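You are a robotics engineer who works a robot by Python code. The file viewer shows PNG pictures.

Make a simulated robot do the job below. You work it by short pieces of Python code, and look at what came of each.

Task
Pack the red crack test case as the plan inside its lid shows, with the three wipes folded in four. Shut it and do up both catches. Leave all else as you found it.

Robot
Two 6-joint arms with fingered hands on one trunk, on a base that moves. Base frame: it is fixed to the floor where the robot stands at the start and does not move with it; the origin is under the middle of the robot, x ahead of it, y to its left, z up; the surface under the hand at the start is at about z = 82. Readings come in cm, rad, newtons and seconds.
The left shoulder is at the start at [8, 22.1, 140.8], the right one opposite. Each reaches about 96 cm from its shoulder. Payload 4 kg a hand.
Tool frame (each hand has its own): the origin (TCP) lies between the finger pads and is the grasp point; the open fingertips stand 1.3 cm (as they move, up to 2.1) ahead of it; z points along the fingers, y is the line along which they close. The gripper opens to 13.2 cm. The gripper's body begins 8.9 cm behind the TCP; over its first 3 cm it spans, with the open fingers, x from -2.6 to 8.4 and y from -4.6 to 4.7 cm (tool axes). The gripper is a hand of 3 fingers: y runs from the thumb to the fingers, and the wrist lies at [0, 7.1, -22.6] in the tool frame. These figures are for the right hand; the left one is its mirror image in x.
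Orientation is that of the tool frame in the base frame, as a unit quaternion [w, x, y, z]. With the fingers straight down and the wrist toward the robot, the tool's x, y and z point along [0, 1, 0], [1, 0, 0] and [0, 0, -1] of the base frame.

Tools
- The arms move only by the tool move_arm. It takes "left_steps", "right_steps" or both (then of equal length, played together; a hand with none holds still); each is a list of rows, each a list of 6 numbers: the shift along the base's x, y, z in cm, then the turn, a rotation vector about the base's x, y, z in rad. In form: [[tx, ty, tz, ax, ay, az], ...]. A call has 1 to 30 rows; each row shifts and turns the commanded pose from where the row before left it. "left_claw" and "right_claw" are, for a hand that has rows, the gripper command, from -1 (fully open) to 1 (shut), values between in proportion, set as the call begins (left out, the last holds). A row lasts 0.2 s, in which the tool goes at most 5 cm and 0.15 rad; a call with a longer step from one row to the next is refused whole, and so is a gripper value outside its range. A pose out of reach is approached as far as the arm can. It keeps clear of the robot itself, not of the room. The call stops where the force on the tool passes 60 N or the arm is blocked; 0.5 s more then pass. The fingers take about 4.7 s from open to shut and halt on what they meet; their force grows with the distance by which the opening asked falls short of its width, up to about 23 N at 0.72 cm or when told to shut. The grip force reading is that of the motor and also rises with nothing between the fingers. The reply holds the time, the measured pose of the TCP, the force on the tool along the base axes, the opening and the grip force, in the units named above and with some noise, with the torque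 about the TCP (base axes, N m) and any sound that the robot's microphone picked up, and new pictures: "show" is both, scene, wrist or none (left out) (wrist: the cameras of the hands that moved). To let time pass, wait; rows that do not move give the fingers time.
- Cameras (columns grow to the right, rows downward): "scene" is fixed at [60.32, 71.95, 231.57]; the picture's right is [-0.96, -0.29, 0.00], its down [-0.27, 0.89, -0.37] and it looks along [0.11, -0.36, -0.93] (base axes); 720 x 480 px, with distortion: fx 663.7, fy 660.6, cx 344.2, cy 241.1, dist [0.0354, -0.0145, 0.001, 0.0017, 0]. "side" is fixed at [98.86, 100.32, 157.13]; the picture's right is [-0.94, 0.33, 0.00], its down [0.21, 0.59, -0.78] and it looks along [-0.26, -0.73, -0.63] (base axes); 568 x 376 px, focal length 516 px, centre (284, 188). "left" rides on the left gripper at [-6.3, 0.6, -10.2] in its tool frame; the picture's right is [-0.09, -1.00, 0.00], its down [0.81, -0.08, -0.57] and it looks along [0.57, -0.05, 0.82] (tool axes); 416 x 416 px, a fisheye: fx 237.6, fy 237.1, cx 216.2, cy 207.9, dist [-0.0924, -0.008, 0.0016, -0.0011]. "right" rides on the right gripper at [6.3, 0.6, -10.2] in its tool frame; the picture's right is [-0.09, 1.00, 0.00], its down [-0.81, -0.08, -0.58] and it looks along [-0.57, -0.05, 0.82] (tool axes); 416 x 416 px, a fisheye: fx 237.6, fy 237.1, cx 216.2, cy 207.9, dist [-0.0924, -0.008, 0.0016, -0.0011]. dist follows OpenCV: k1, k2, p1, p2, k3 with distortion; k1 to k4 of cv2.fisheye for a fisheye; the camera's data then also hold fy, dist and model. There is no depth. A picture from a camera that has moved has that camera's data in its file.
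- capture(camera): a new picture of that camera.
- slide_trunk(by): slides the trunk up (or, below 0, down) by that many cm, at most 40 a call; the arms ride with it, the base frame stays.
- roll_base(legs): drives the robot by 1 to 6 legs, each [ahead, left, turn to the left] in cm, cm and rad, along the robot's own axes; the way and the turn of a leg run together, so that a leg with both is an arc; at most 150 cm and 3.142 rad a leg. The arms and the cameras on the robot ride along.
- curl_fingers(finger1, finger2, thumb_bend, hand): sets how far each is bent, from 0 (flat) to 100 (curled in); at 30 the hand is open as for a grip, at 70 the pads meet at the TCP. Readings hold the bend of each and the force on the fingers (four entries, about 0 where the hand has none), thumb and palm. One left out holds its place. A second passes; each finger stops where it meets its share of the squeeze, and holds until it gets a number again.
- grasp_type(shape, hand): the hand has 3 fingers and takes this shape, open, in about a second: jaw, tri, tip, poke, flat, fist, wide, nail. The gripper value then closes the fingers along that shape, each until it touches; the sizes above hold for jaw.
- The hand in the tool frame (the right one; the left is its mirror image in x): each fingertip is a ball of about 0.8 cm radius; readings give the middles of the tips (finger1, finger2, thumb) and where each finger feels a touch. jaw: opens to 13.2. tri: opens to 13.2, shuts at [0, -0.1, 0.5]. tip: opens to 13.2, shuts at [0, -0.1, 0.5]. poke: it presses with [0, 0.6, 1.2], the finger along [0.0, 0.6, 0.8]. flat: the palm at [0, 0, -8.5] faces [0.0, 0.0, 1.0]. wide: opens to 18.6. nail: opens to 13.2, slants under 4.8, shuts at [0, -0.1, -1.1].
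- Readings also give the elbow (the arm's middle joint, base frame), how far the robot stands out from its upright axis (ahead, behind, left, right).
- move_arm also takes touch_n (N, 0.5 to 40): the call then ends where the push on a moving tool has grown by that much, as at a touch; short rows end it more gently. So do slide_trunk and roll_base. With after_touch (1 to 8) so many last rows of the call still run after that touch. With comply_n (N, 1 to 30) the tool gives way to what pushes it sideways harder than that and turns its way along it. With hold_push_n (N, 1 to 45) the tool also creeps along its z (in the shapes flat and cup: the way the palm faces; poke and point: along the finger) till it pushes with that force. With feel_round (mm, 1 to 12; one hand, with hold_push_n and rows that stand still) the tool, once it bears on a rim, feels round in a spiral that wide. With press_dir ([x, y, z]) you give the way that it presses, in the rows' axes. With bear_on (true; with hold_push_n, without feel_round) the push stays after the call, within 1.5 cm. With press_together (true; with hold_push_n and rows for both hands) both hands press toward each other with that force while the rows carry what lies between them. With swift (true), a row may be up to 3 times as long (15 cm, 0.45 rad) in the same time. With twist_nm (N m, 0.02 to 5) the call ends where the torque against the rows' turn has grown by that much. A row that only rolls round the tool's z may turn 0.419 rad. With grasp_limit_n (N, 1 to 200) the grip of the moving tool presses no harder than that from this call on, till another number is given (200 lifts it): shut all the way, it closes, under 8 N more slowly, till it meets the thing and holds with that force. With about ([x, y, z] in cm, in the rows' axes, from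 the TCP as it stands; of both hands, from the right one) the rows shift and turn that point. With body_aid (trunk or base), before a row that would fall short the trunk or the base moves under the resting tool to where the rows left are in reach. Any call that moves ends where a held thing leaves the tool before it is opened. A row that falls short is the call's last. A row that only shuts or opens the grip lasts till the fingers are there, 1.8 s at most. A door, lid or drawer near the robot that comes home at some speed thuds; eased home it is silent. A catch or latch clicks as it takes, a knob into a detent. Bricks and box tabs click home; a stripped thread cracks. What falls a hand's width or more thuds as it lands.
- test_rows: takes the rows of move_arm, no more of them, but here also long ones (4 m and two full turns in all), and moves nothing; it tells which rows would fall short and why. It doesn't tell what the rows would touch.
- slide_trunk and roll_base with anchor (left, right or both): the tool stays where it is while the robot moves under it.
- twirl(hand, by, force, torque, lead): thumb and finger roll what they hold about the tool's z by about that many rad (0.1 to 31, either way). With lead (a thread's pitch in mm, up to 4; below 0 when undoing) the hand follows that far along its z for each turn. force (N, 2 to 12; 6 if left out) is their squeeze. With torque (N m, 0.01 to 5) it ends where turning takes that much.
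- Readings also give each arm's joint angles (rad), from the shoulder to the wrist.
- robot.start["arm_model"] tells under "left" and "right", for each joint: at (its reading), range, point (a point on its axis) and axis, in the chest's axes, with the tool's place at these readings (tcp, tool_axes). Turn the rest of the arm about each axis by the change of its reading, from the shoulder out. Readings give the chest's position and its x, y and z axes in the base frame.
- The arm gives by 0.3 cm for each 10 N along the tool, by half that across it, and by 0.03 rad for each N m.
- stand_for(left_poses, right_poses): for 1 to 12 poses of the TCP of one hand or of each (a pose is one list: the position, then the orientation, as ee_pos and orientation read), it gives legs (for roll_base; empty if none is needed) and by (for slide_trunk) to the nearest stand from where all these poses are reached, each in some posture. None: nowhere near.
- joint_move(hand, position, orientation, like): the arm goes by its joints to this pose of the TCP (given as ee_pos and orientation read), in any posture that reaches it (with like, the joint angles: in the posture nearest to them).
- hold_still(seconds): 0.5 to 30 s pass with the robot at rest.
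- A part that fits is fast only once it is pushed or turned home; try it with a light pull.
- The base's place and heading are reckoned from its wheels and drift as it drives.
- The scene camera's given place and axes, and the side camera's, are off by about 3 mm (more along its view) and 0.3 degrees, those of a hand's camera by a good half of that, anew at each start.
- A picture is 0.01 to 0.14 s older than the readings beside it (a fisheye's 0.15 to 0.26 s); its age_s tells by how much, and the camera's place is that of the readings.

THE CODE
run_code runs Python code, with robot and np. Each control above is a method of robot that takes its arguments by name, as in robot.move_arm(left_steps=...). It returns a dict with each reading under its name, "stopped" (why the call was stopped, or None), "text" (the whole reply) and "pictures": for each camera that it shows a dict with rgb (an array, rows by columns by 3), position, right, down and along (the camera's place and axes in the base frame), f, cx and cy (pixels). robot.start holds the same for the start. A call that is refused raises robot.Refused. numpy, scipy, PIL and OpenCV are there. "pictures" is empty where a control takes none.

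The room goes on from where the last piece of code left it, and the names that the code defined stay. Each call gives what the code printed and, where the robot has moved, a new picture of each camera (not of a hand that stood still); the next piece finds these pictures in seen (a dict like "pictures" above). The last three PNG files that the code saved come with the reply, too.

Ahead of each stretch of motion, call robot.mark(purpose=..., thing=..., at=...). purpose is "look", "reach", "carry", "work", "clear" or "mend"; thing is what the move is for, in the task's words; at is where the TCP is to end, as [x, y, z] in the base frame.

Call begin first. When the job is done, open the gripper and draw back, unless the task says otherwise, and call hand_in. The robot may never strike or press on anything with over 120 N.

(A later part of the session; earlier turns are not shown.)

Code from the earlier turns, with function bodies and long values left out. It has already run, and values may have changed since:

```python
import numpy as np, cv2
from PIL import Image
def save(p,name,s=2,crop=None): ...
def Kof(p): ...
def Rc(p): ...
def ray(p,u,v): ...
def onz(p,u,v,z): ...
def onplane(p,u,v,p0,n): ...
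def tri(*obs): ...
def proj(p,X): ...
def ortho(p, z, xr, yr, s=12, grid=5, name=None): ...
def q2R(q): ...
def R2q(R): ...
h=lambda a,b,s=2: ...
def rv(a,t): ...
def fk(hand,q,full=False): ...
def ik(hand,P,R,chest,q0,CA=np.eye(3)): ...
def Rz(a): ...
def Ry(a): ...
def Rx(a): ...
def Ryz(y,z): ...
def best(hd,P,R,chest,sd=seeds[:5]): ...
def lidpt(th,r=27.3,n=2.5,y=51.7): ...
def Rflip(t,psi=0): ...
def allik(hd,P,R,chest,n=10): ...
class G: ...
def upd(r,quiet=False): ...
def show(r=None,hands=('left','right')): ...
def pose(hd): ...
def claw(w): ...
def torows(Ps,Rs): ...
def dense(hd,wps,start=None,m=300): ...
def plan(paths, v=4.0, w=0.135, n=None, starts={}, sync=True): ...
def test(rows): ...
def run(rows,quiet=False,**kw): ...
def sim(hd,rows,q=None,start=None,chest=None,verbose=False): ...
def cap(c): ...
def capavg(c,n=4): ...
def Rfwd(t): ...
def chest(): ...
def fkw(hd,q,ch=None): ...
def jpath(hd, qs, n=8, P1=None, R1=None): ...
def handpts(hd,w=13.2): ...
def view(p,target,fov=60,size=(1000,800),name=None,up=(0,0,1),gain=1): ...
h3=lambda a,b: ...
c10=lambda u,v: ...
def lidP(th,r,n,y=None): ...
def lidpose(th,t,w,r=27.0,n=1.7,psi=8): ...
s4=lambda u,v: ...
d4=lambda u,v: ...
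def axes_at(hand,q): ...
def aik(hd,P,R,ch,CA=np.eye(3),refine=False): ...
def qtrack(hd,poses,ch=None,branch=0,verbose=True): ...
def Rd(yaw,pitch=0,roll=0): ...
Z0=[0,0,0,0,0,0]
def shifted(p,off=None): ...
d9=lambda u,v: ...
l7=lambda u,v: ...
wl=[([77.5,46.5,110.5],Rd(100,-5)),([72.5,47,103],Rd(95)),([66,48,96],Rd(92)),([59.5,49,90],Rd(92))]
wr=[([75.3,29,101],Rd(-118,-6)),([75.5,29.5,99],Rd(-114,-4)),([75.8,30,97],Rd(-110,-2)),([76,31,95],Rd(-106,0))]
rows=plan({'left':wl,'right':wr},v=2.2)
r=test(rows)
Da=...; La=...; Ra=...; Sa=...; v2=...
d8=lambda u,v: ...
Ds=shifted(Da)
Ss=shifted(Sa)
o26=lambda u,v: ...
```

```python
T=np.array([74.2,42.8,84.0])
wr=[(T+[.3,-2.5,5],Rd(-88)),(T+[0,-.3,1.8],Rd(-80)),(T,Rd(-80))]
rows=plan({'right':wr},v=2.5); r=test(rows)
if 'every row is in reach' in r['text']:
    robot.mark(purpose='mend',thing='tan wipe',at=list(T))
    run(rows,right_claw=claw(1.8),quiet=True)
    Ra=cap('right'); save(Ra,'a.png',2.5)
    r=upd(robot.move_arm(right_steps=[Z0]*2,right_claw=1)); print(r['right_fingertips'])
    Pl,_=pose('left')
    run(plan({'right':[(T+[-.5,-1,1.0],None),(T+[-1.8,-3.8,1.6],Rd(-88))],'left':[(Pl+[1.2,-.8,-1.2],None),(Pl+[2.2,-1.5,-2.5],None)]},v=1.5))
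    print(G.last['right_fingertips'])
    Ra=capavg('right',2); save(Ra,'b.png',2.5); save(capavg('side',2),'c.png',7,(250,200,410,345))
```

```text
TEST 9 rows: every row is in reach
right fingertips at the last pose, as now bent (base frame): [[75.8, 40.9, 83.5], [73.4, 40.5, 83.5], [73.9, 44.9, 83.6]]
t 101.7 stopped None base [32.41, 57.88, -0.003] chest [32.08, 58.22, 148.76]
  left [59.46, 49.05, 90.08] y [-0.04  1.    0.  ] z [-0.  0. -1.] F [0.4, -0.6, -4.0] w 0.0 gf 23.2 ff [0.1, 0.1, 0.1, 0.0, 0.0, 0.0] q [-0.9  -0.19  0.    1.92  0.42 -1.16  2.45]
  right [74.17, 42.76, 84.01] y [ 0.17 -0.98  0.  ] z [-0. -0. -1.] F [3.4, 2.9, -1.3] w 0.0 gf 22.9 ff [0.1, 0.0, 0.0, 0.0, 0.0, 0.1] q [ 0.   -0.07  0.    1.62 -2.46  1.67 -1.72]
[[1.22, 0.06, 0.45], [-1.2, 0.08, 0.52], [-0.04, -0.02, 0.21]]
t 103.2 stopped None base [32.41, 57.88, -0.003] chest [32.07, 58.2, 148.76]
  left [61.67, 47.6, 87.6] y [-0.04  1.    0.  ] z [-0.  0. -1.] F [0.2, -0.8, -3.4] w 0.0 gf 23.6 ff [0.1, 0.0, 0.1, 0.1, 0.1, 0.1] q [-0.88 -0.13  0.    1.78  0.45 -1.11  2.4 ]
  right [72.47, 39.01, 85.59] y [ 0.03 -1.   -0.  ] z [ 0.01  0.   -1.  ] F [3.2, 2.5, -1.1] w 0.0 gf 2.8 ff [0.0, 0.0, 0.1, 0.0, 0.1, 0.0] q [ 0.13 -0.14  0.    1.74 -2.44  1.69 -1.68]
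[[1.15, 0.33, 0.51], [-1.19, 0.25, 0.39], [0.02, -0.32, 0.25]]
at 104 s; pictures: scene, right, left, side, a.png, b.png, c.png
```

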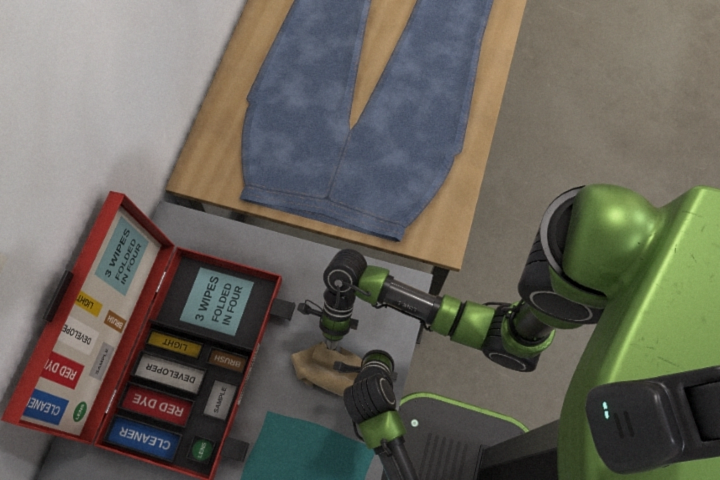

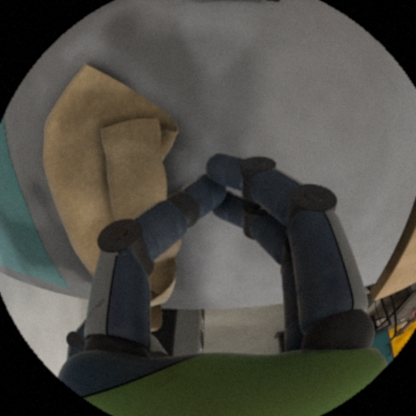

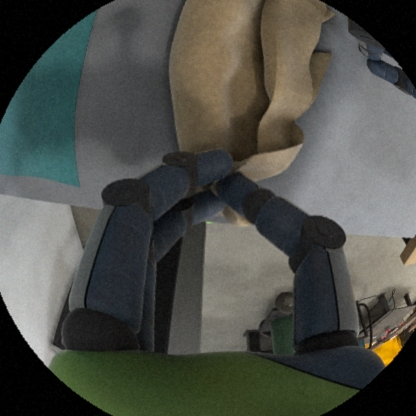

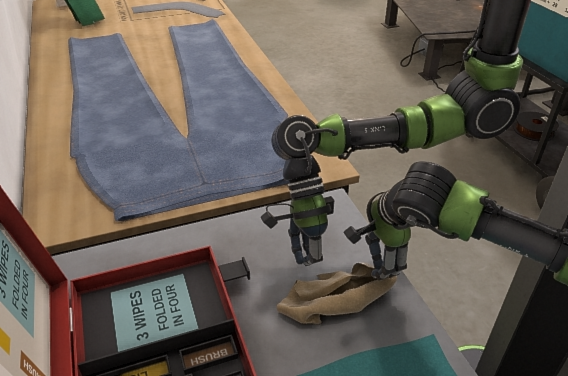

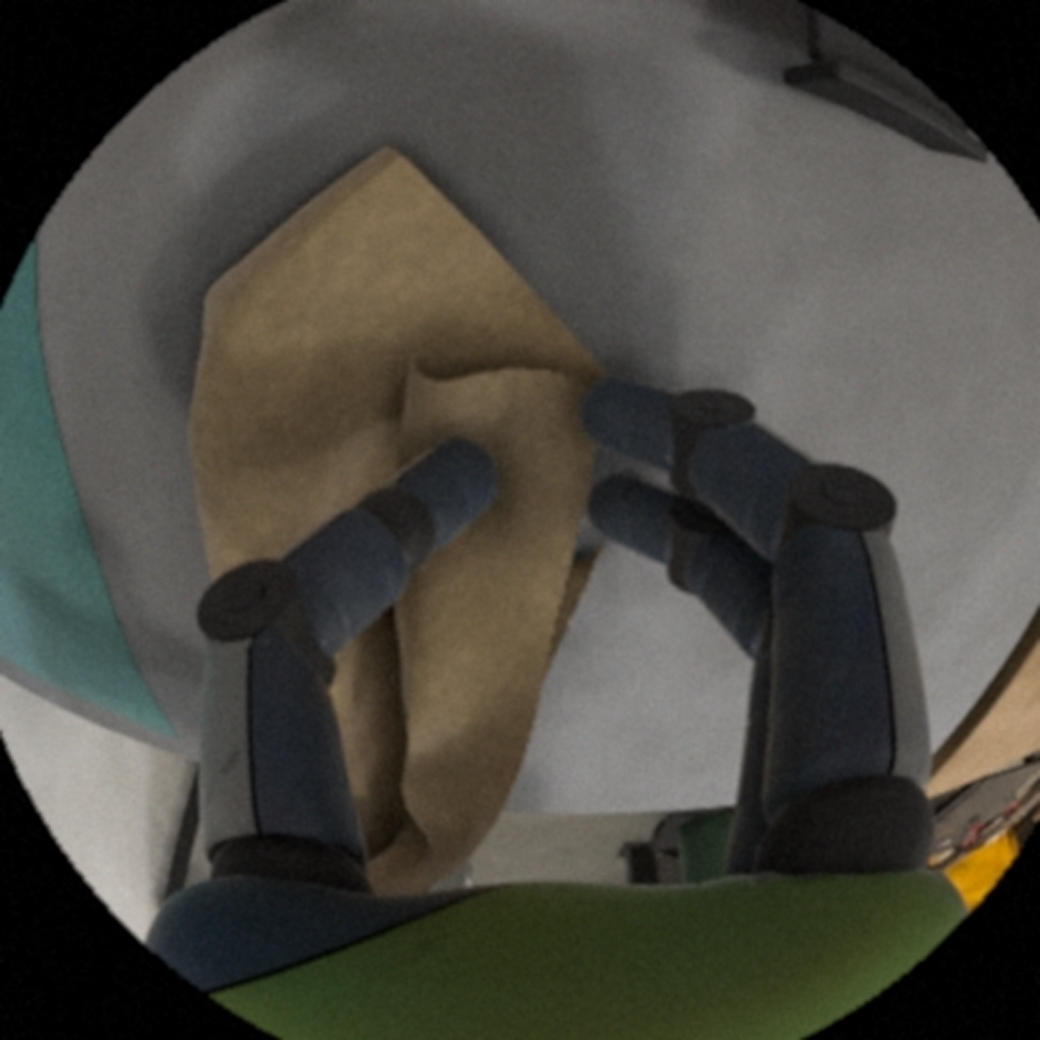

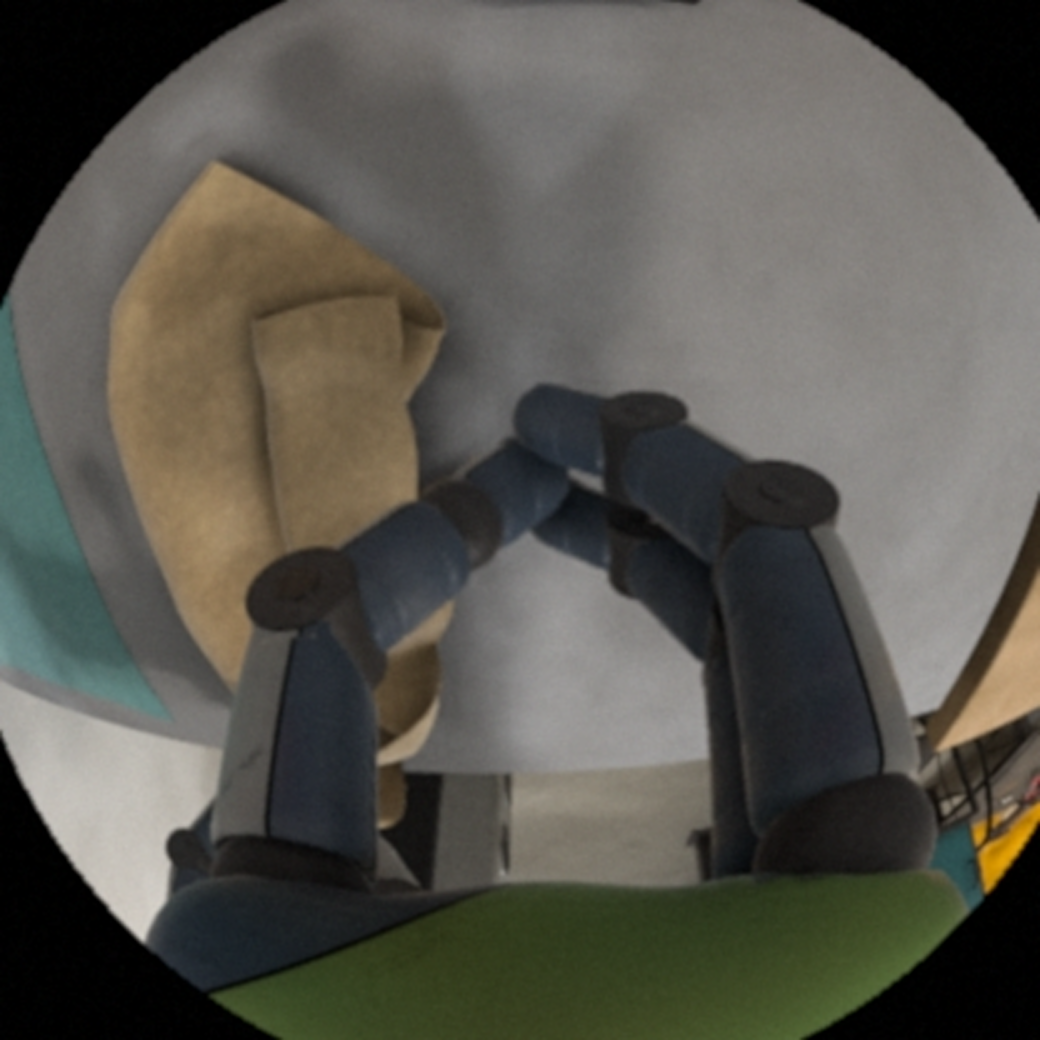

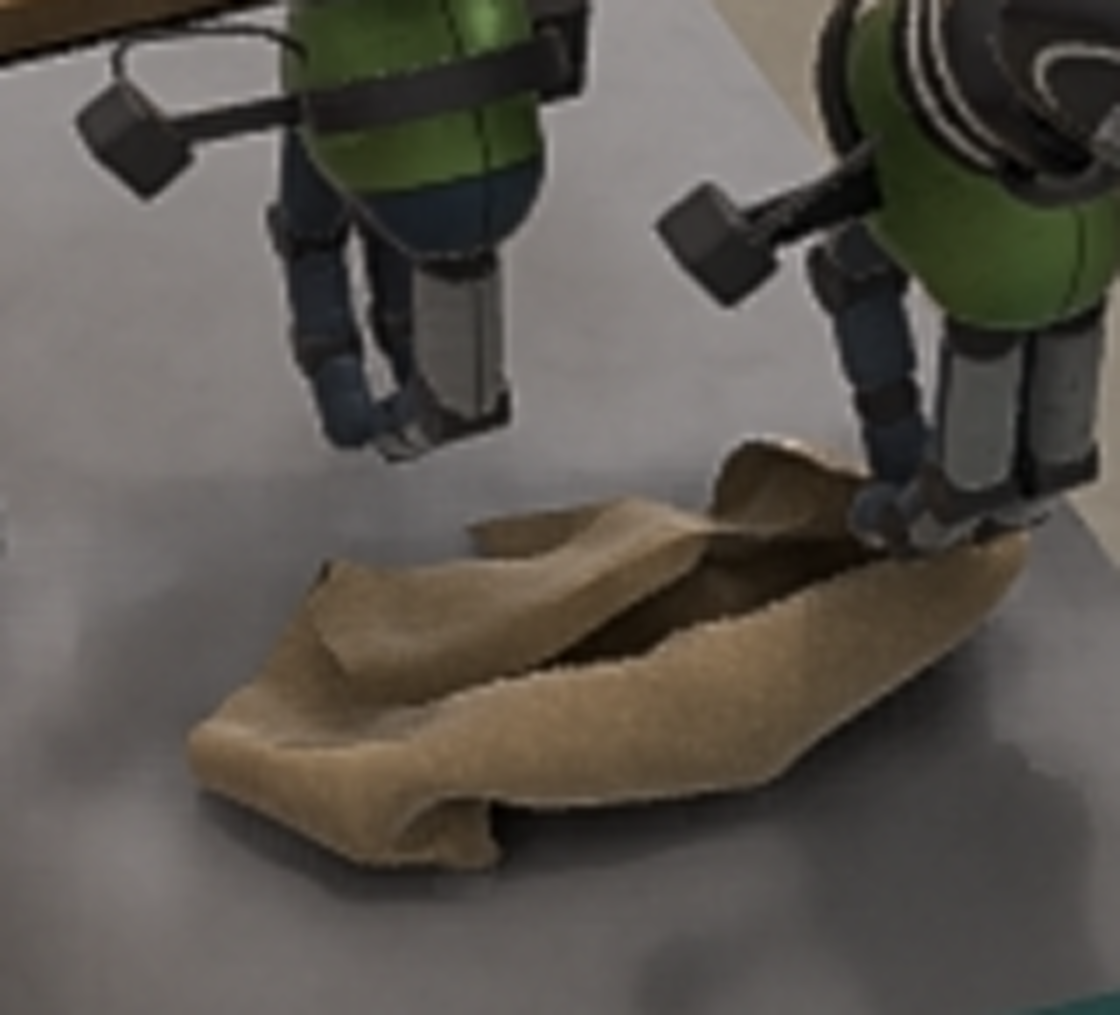

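```python
def Rside(a,yaw=0): # right hand pointing left, a deg below level, fingers on the near side
    a=np.radians(a); return Rz(yaw)@Ryz([-1,0,0],[0,np.cos(a),-np.sin(a)])
print('left'); qtrack('left',[([66,49,98],Rd(88,-3)),([74,51,114],Rd(78,-10))])
print('right')
for br in (1,): qtrack('right',[([72,34,92],Rd(-105)),([72,33,96],Rside(55,25)),([71,35,99],Rside(25,5)),([72,46,96],Rside(25,5)),([73,38,104],Rside(45,5)),([74,33,112],Rside(62,10)),([74,33,100],Rside(62,10)),([76,33,88],Rside(62,10)),([62,33,85],Rside(62,10))],branch=br)
```

```text
left
    [66 49 98] [-0.75 -0.05  0.    2.01  0.48 -1.44  2.34] marg 0.56 (j3)
    [ 74  51 114] [-0.61  0.26  0.    2.15  0.58 -1.91  2.25] marg 0.09 (j5)
right
    [72 34 92] [ 0.28 -0.16  0.    1.94 -2.43  1.74 -1.45] marg 0.26 (j5)
    [72 33 96] [ 0.51 -0.05  0.    1.83 -2.24  1.68 -0.57] marg 0.32 (j5)
    [71 35 99] [ 0.69 -0.1   0.    1.71 -1.9   1.62 -0.27] marg 0.39 (j5)
    [72 46 96] [ 0.38 -0.22  0.    1.73 -1.9   1.29 -0.26] marg 0.72 (j5)
    [ 73  38 104] [ 0.48 -0.15  0.    2.09 -2.21  1.53 -0.1 ] marg 0.47 (j5)
    [ 74  33 112] [ 0.46  0.04  0.    2.28 -2.38  1.81 -0.07] marg 0.20 (j5)
    [ 74  33 100] [ 0.46 -0.11  0.    2.05 -2.41  1.53 -0.33] marg 0.46 (j4)
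    [76 33 88] [ 0.44 -0.09  0.    1.68 -2.37  1.26 -0.55] marg 0.49 (j4)
    [62 33 85] [ 0.7  -0.39  0.    1.84 -2.31  1.35 -0.84] marg 0.55 (j4)
at 104 s; pictures: none, as the robot has not moved
```

```python
wl=[([63,49,93],Rd(90,-2)),([68,50.5,103],Rd(85,-6)),([74,51,114],Rd(78,-10))]
wr=[([72,34.5,90],Rd(-102)),([71.5,33.5,95],Rside(55,25)),([71,35,99.5],Rside(25,5))]
rows=plan({'left':wl,'right':wr},v=2.6); r=test(rows)
if 'every row is in reach' in r['text']:
    robot.mark(purpose='mend',thing='tan wipe',at=[74,51,114])
    run(rows,right_claw=claw(3.5))
    import time; time.sleep(2)
    Ra=capavg('right',2); La=capavg('left',2); Da=capavg('side',2)
    save(Da,'a.png',7,(240,150,400,330)); save(Ra,'b.png',3); save(La,'c.png',6,(130,40,310,240))
```

```text
TEST 25 rows: every row is in reach
left fingertips at the last pose, as now bent (base frame): [[75.4, 51.0, 113.7], [73.1, 51.6, 113.3], [74.0, 50.3, 113.7]]
right fingertips at the last pose, as now bent (base frame): [[70.6, 34.9, 98.2], [70.5, 35.9, 100.4], [71.4, 35.3, 99.4]]
t 109.3 stopped None base [32.41, 57.88, -0.003] chest [32.14, 58.14, 148.76]
  left [74.07, 50.88, 114.01] y [0.21 0.98 0.04] z [ 0.18 -0.   -0.98] F [0.4, -1.0, -2.8] w 0.0 gf 22.9 ff [0.0, 0.0, 0.2, 0.0, 0.0, 0.0] q [-0.62  0.25  0.    2.16  0.58 -1.92  2.25]
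  right [71.0, 34.92, 99.52] y [-1.   -0.09  0.  ] z [-0.08  0.9  -0.42] F [3.3, 3.8, -1.0] w 3.57 gf 0.1 ff [0.1, 0.0, 0.0, 0.1, 0.0, 0.0] q [ 0.71 -0.11  0.    1.74 -1.9   1.64 -0.26]
at 113 s; pictures: scene, right, left, side, a.png, b.png, c.png
```

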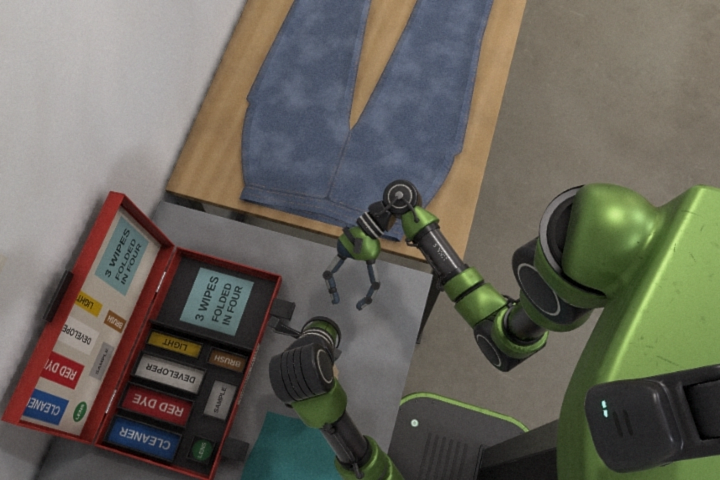

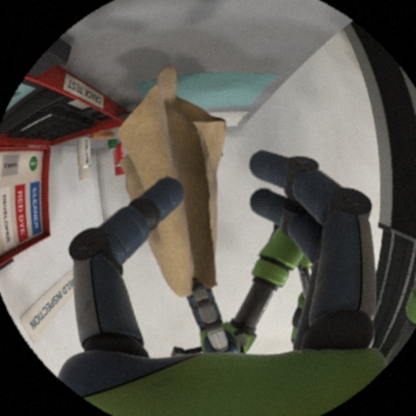

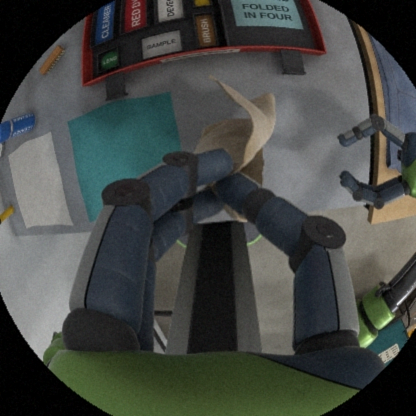

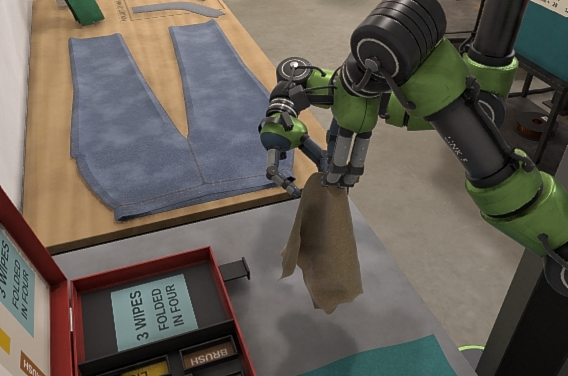

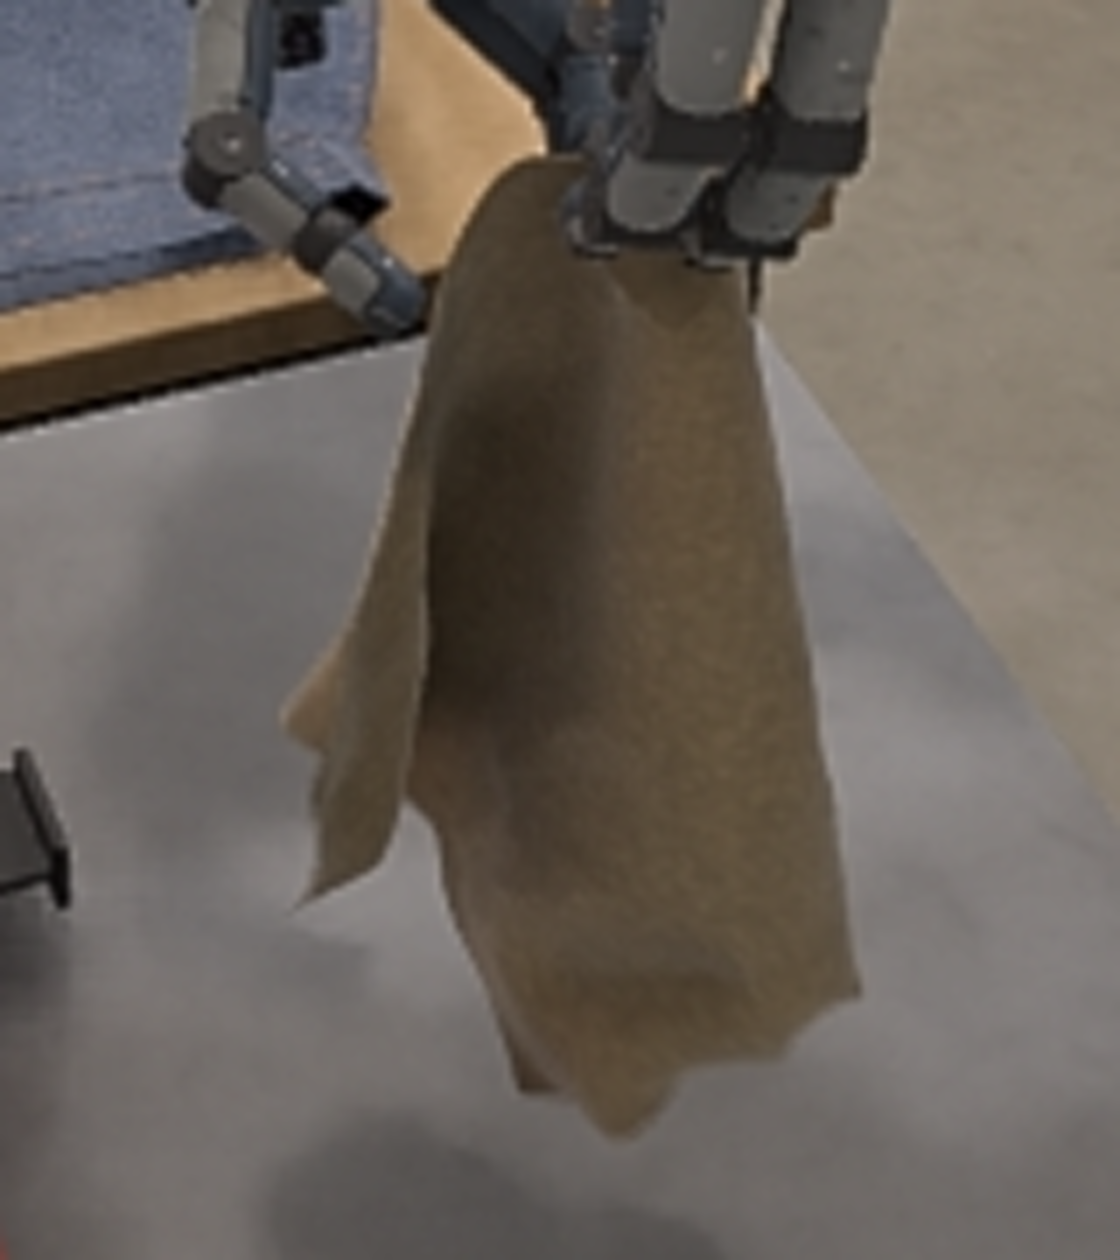

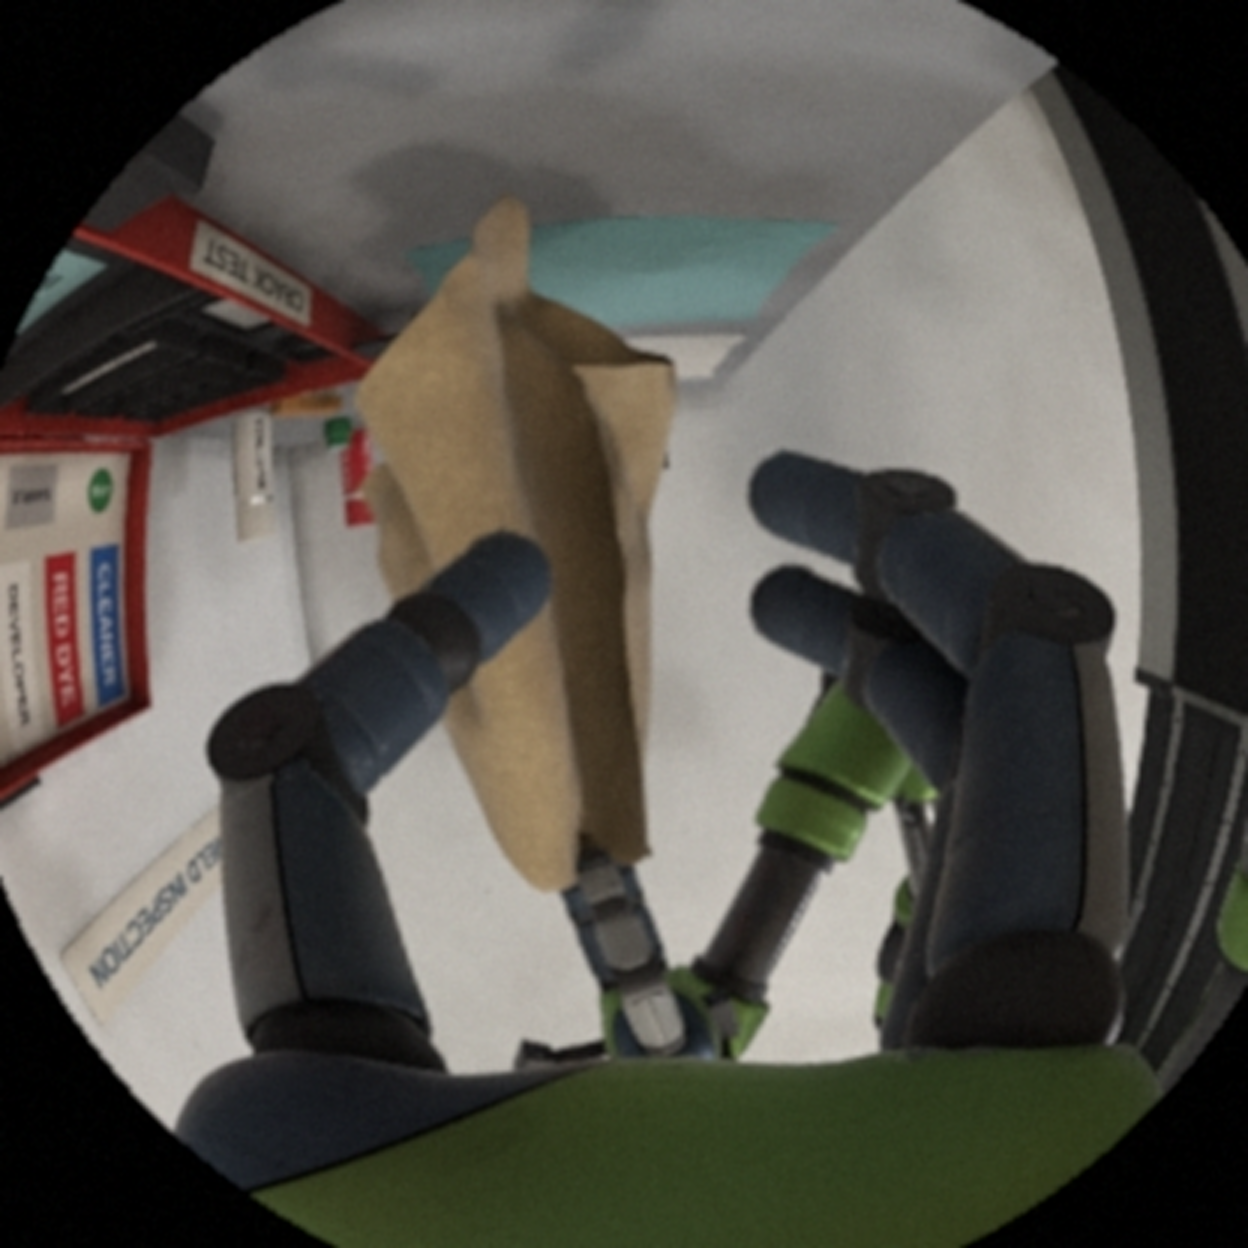

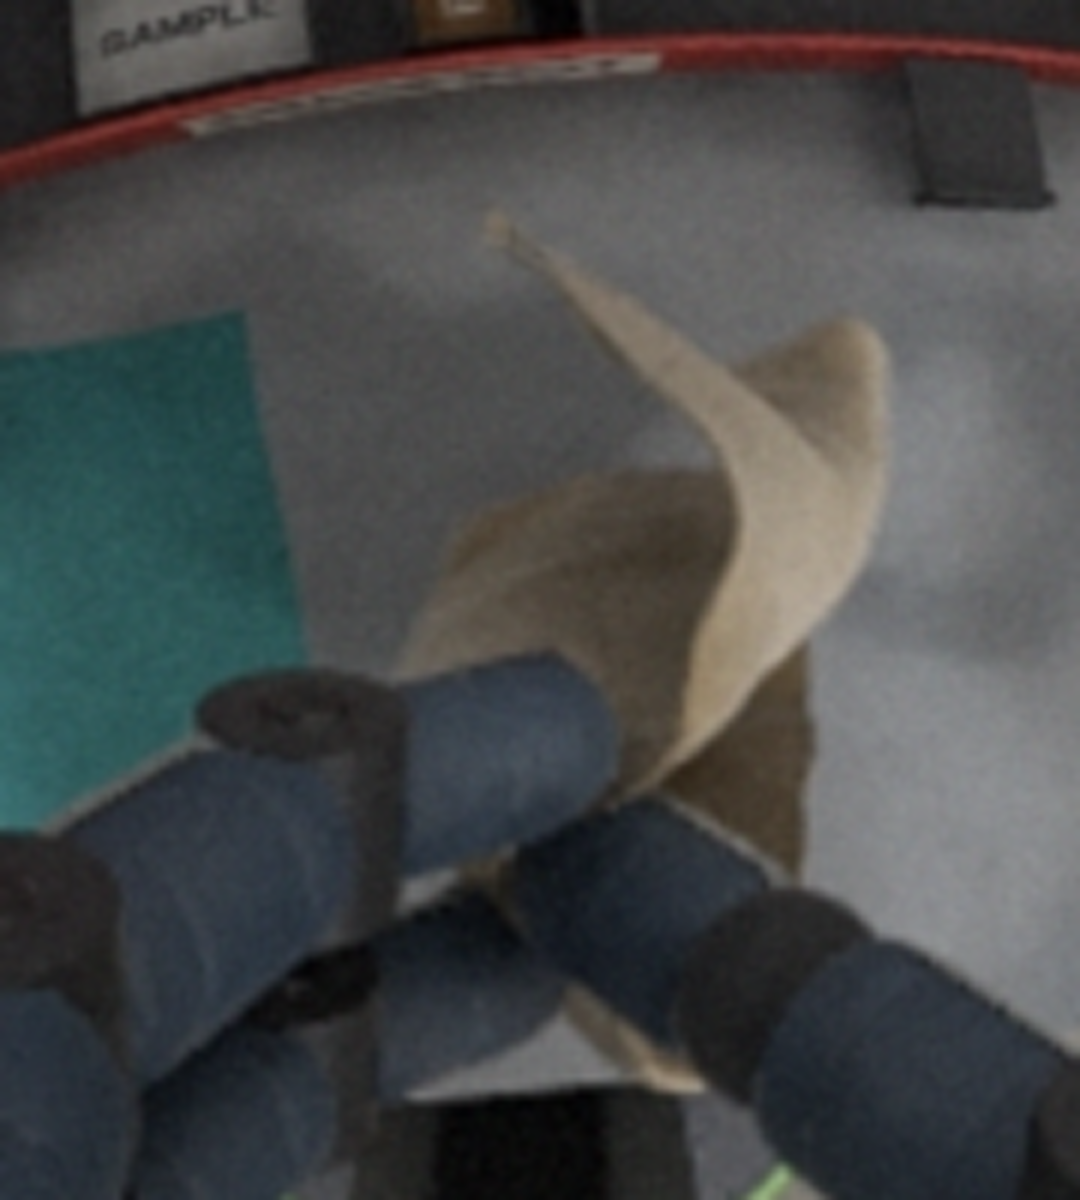

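```python
Ra=cap('right'); La=cap('left'); Ra2=cap('right')
l6=lambda u,v:(130+(u+.5)/6-.5,40+(v+.5)/6-.5)
save(Ra,'a.png',9,(110,55,240,200))
# epipolar: points along the right ray to the tip, drawn in the left picture
o,d=ray(Ra,*h3(575,365)); im=cv2.resize(La['rgb'][40:240,130:310],None,fx=6,fy=6,interpolation=cv2.INTER_CUBIC)
for t in range(12,27,2):
    X=o+d*t; u,v=proj(La,X); cv2.circle(im,(int((u-130+.5)*6),int((v-40+.5)*6)),3,(255,0,0),-1); cv2.putText(im,str(t),(int((u-130+.5)*6),int((v-40+.5)*6)-6),0,.5,(255,255,0),1); print(t,X)
Image.fromarray(im).save('b.png')
print('kink',tri((Ra,*h3(672,365)),(shifted(Da),240+(862+.5)/7-.5,150+(995+.5)/7-.5)))
print('bulge',tri((Ra,*h3(357,395)),(La,*l6(860,322))))
print('C',tri((Ra,*h3(510,198)),(shifted(Da),240+(522+.5)/7-.5,150+(1090+.5)/7-.5)))
print(np.abs(Ra['rgb'].astype(int)-Ra2['rgb']).mean())
```

```text
12 [71.99 34.76 95.79]
14 [72.07 36.72 95.38]
16 [72.15 38.68 94.98]
18 [72.23 40.63 94.57]
20 [72.31 42.59 94.17]
22 [72.39 44.55 93.76]
24 [72.47 46.5  93.36]
26 [72.55 48.46 92.95]
kink (array([68.74, 54.67, 91.92]), [0.32, 0.32])
bulge (array([79.46, 43.18, 93.94]), [0.4, 0.4])
C (array([74.94, 49.5 , 84.74]), [0.15, 0.15])
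6.043529262204142
at 113 s; pictures: a.png, b.png
```

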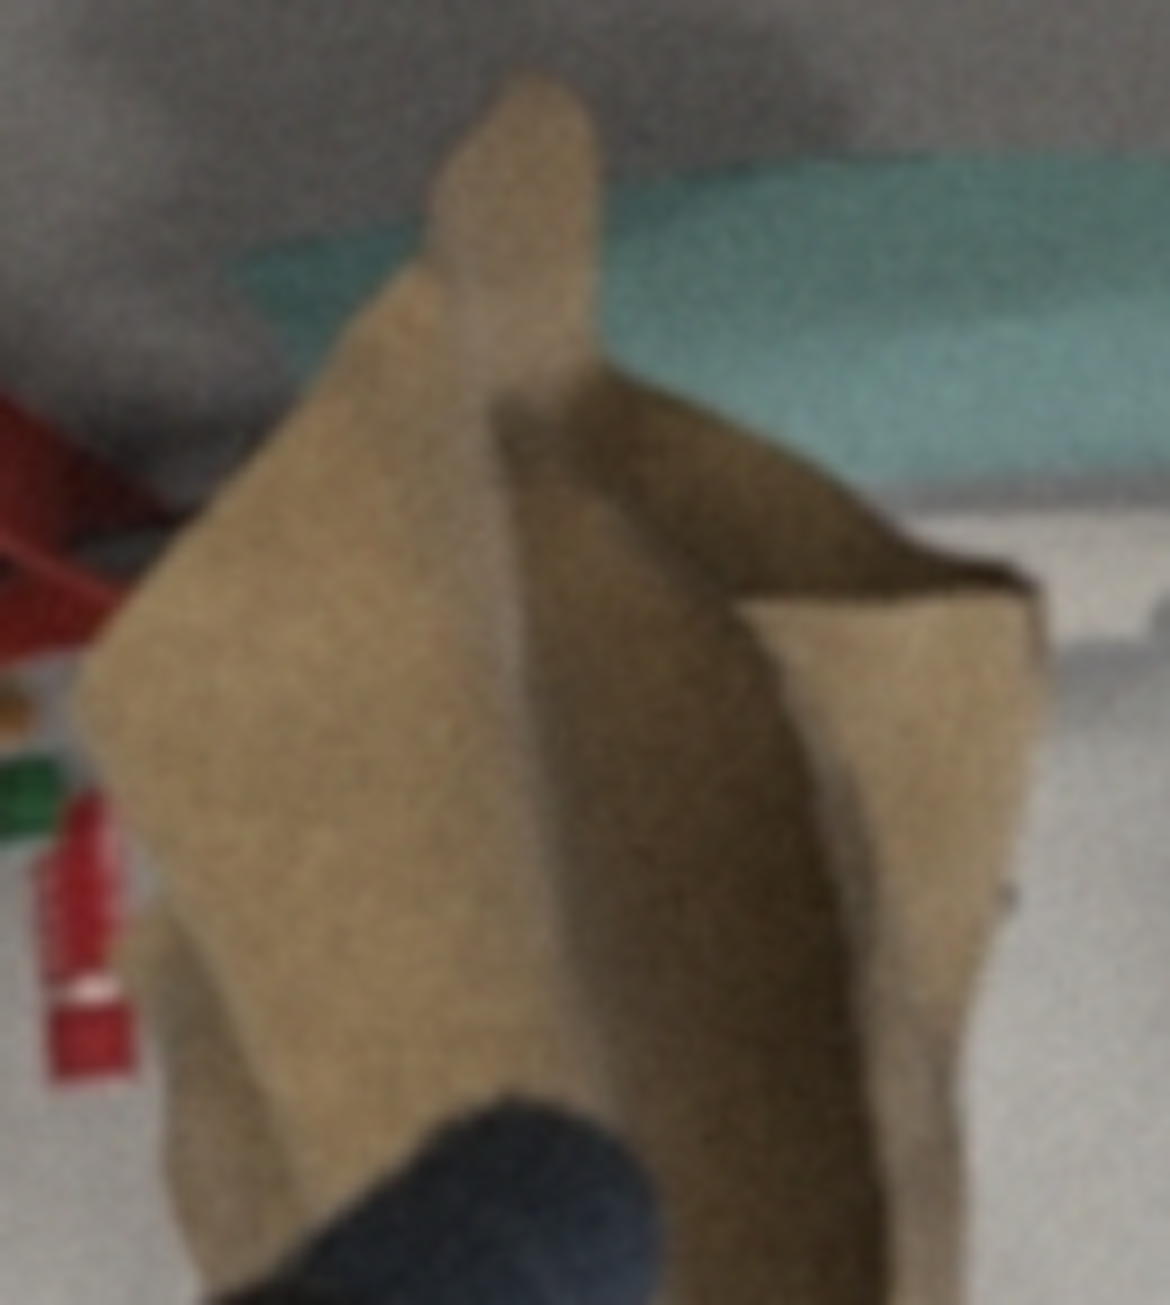

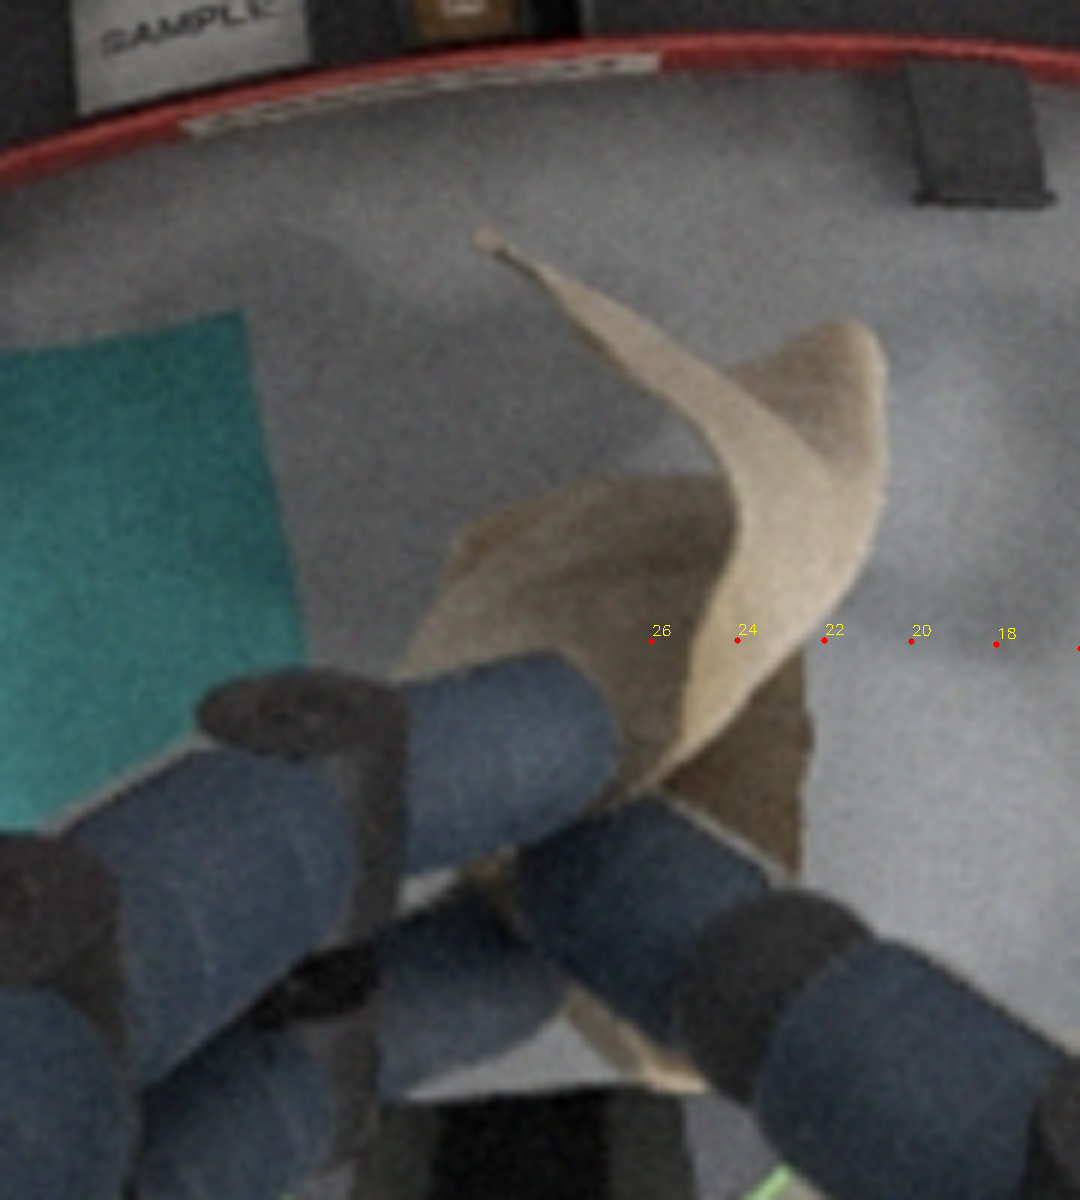

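```python
T=np.array([71.2,46.9,95.7]); Rt=Rside(22,8)
rows=plan({'right':[(T-Rt[:,2]*5,Rt),(T,Rt)]},v=2.0); r=test(rows)
if 'every row is in reach' in r['text']:
    robot.mark(purpose='mend',thing='tan wipe',at=list(T))
    run(rows,right_claw=claw(2.7))
    time.sleep(.5)
    Ra=cap('right'); La=cap('left'); save(Ra,'a.png',3); save(La,'b.png',5,(130,40,350,240))
```

```text
TEST 8 rows: every row is in reach
right fingertips at the last pose, as now bent (base frame): [[68.6, 46.6, 94.4], [68.6, 47.5, 96.6], [73.8, 47.7, 95.5]]
t 115.5 stopped None base [32.41, 57.88, -0.003] chest [32.12, 58.17, 148.76]
  left [74.07, 50.9, 113.99] y [0.21 0.98 0.04] z [ 0.18 -0.   -0.98] F [0.4, -0.5, -2.9] w 0.0 gf 23.7 ff [0.1, 0.0, 0.0, 0.0, 0.0, 0.1] q [-0.62  0.26  0.    2.16  0.58 -1.92  2.25]
  right [71.16, 46.95, 95.7] y [-0.99 -0.14 -0.  ] z [-0.13  0.92 -0.37] F [3.5, 3.8, -0.7] w 2.81 gf 0.0 ff [0.0, 0.0, 0.0, 0.0, 0.1, 0.0] q [ 0.38 -0.22  0.    1.69 -1.84  1.34 -0.29]
at 117 s; pictures: scene, right, side, a.png, b.png
```

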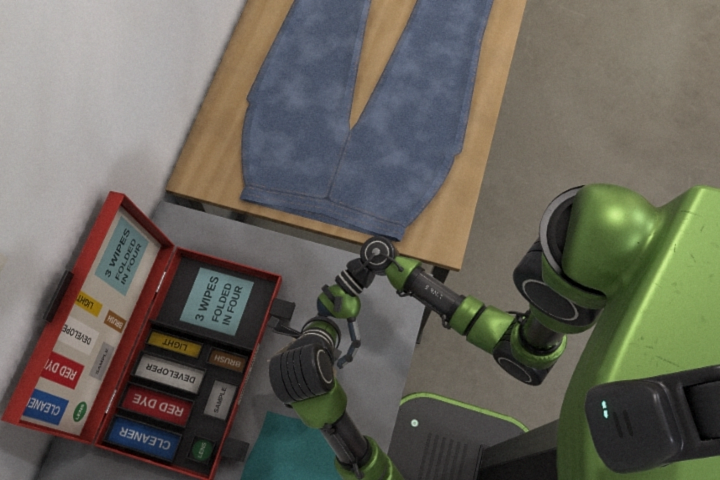

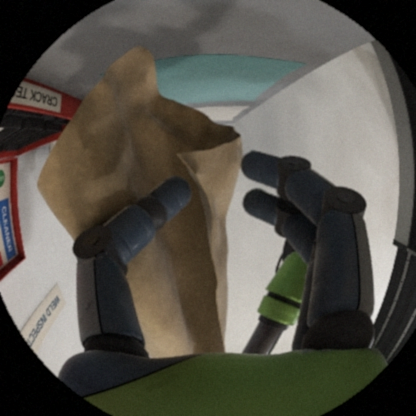

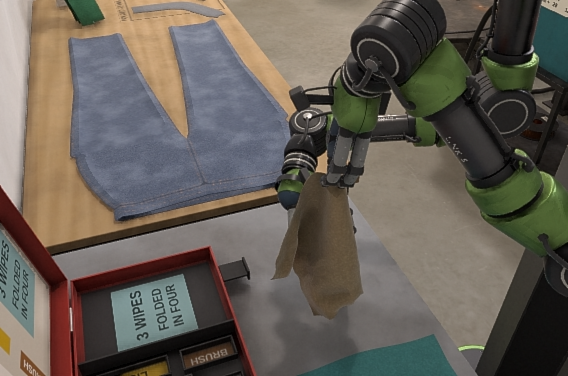

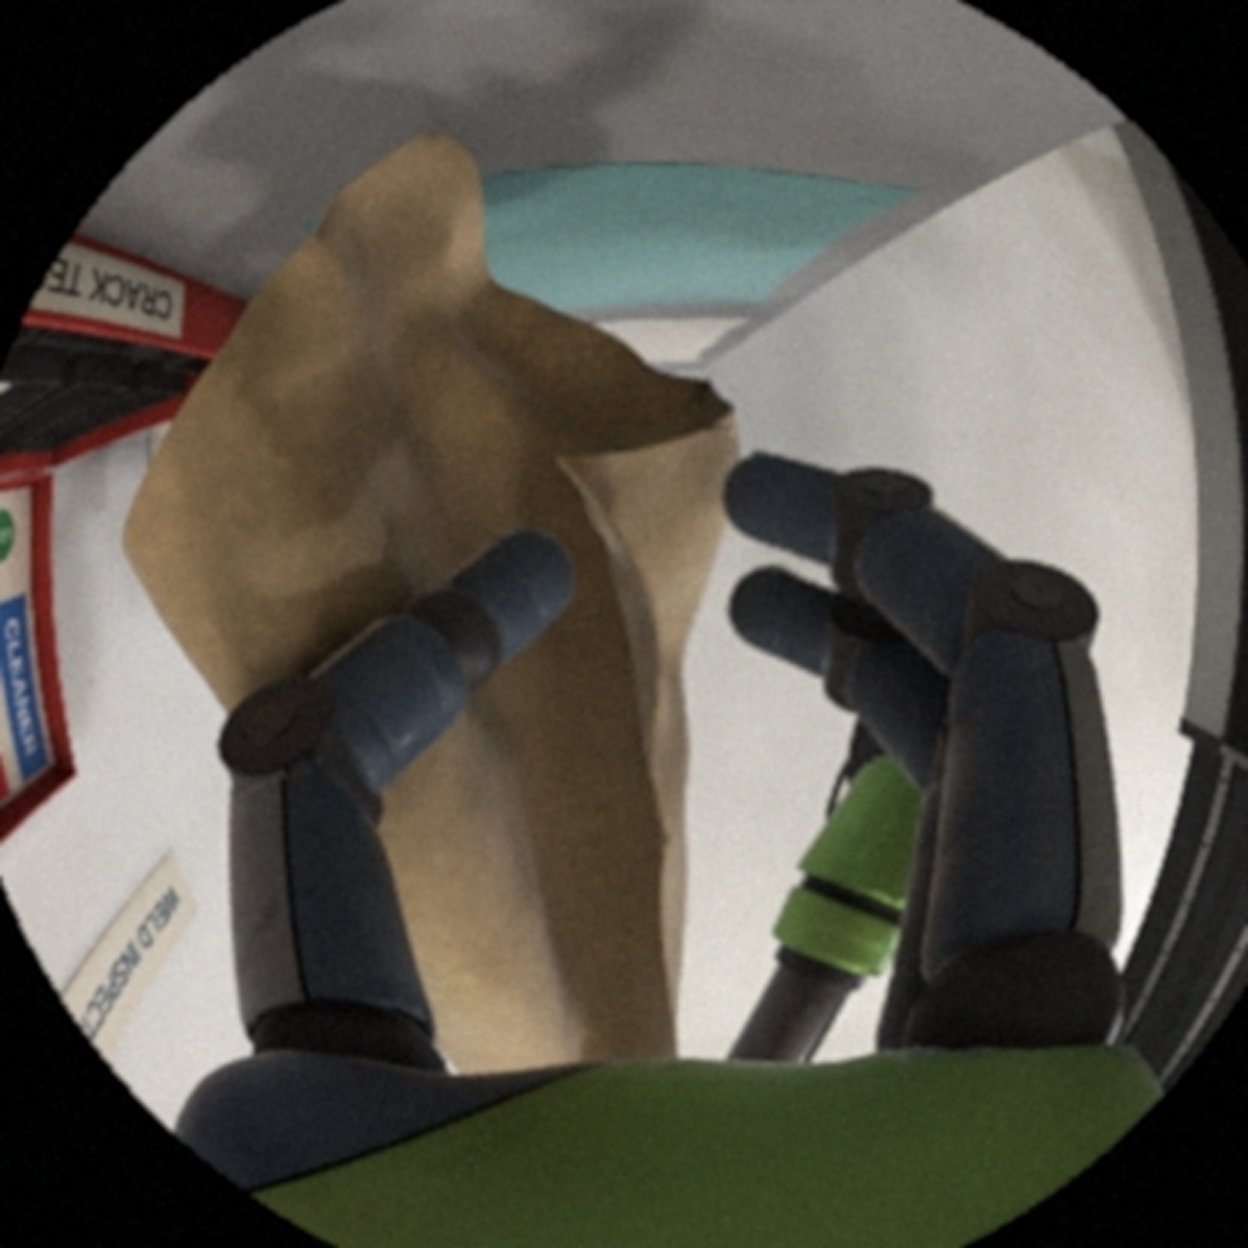

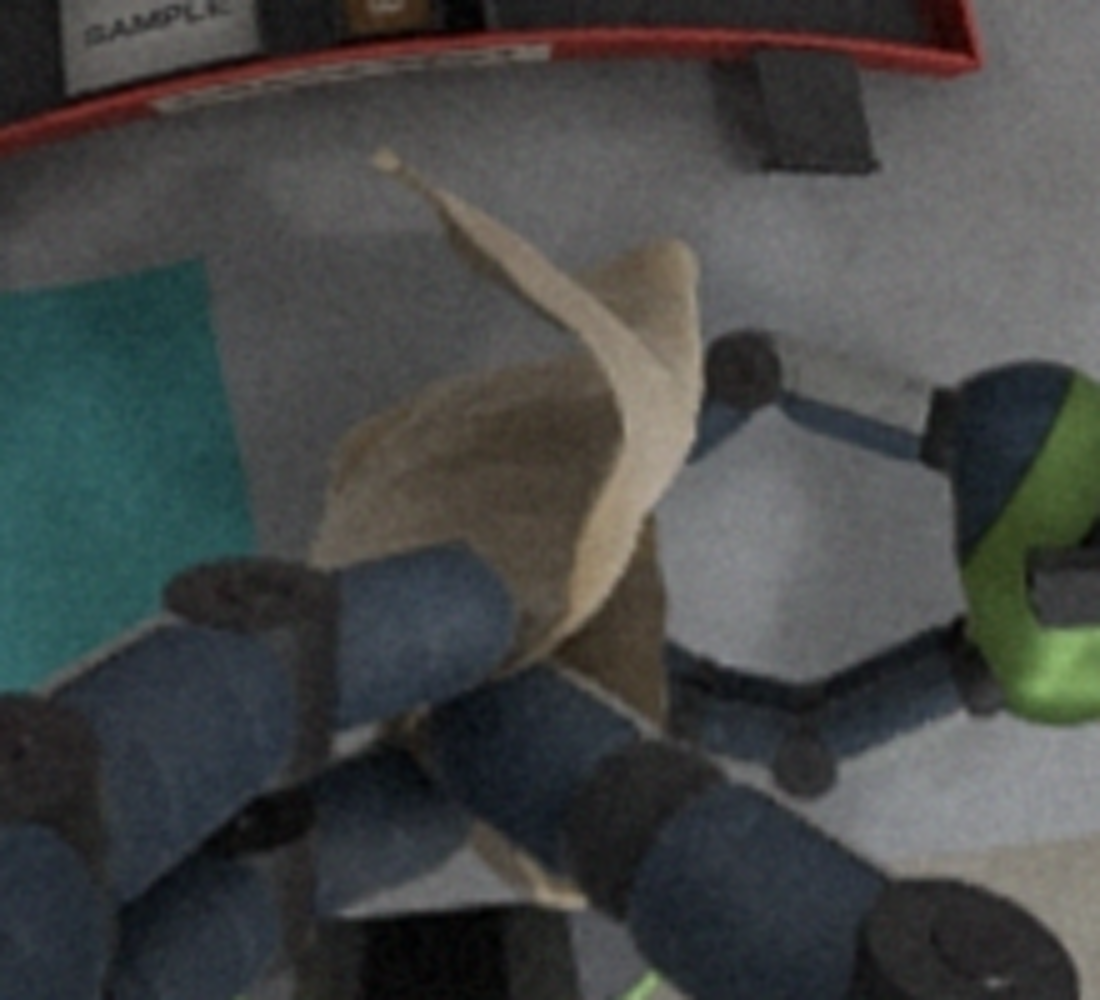

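```python
l5=lambda u,v:(130+(u+.5)/5-.5,40+(v+.5)/5-.5)
x,e=tri((Ra,*h3(558,458)),(La,*l5(653,512))); P,R=pose('right'); print(x,e,'tool',R.T@(x-P))
tt=R.T@(x-P)
robot.mark(purpose='mend',thing='tan wipe',at=list(P))
if tt[2]>-1.0:
    run({'right':[[*(R[:,2]*(tt[2]+1.3)),0,0,0]]},quiet=True)
r=upd(robot.move_arm(right_steps=[Z0]*2,right_claw=1)); print(r['right_fingertips'])
Ra=cap('right'); save(Ra,'a.png',3)
```

```text
[72.76 45.43 93.54] [0.25, 0.25] tool [ 2.65 -1.37 -0.8 ]
t 120.2 stopped None base [32.41, 57.88, -0.003] chest [32.12, 58.17, 148.77]
  left [74.07, 50.9, 114.0] y [0.21 0.98 0.04] z [ 0.18 -0.   -0.98] F [0.7, -0.4, -3.3] w 0.0 gf 22.7 ff [0.0, 0.0, 0.1, 0.0, 0.1, 0.1] q [-0.62  0.26  0.    2.16  0.58 -1.92  2.25]
  right [71.12, 47.4, 95.55] y [-0.99 -0.14 -0.  ] z [-0.13  0.92 -0.37] F [3.4, 3.7, -1.2] w 0.0 gf 23.3 ff [0.0, 0.0, 0.0, 0.0, 0.0, 0.0] q [ 0.37 -0.22  0.    1.69 -1.84  1.32 -0.29]
[[1.16, 0.24, 0.64], [-1.17, 0.41, 0.61], [-0.03, -0.49, 0.37]]
at 120 s; pictures: scene, right, side, a.png
```

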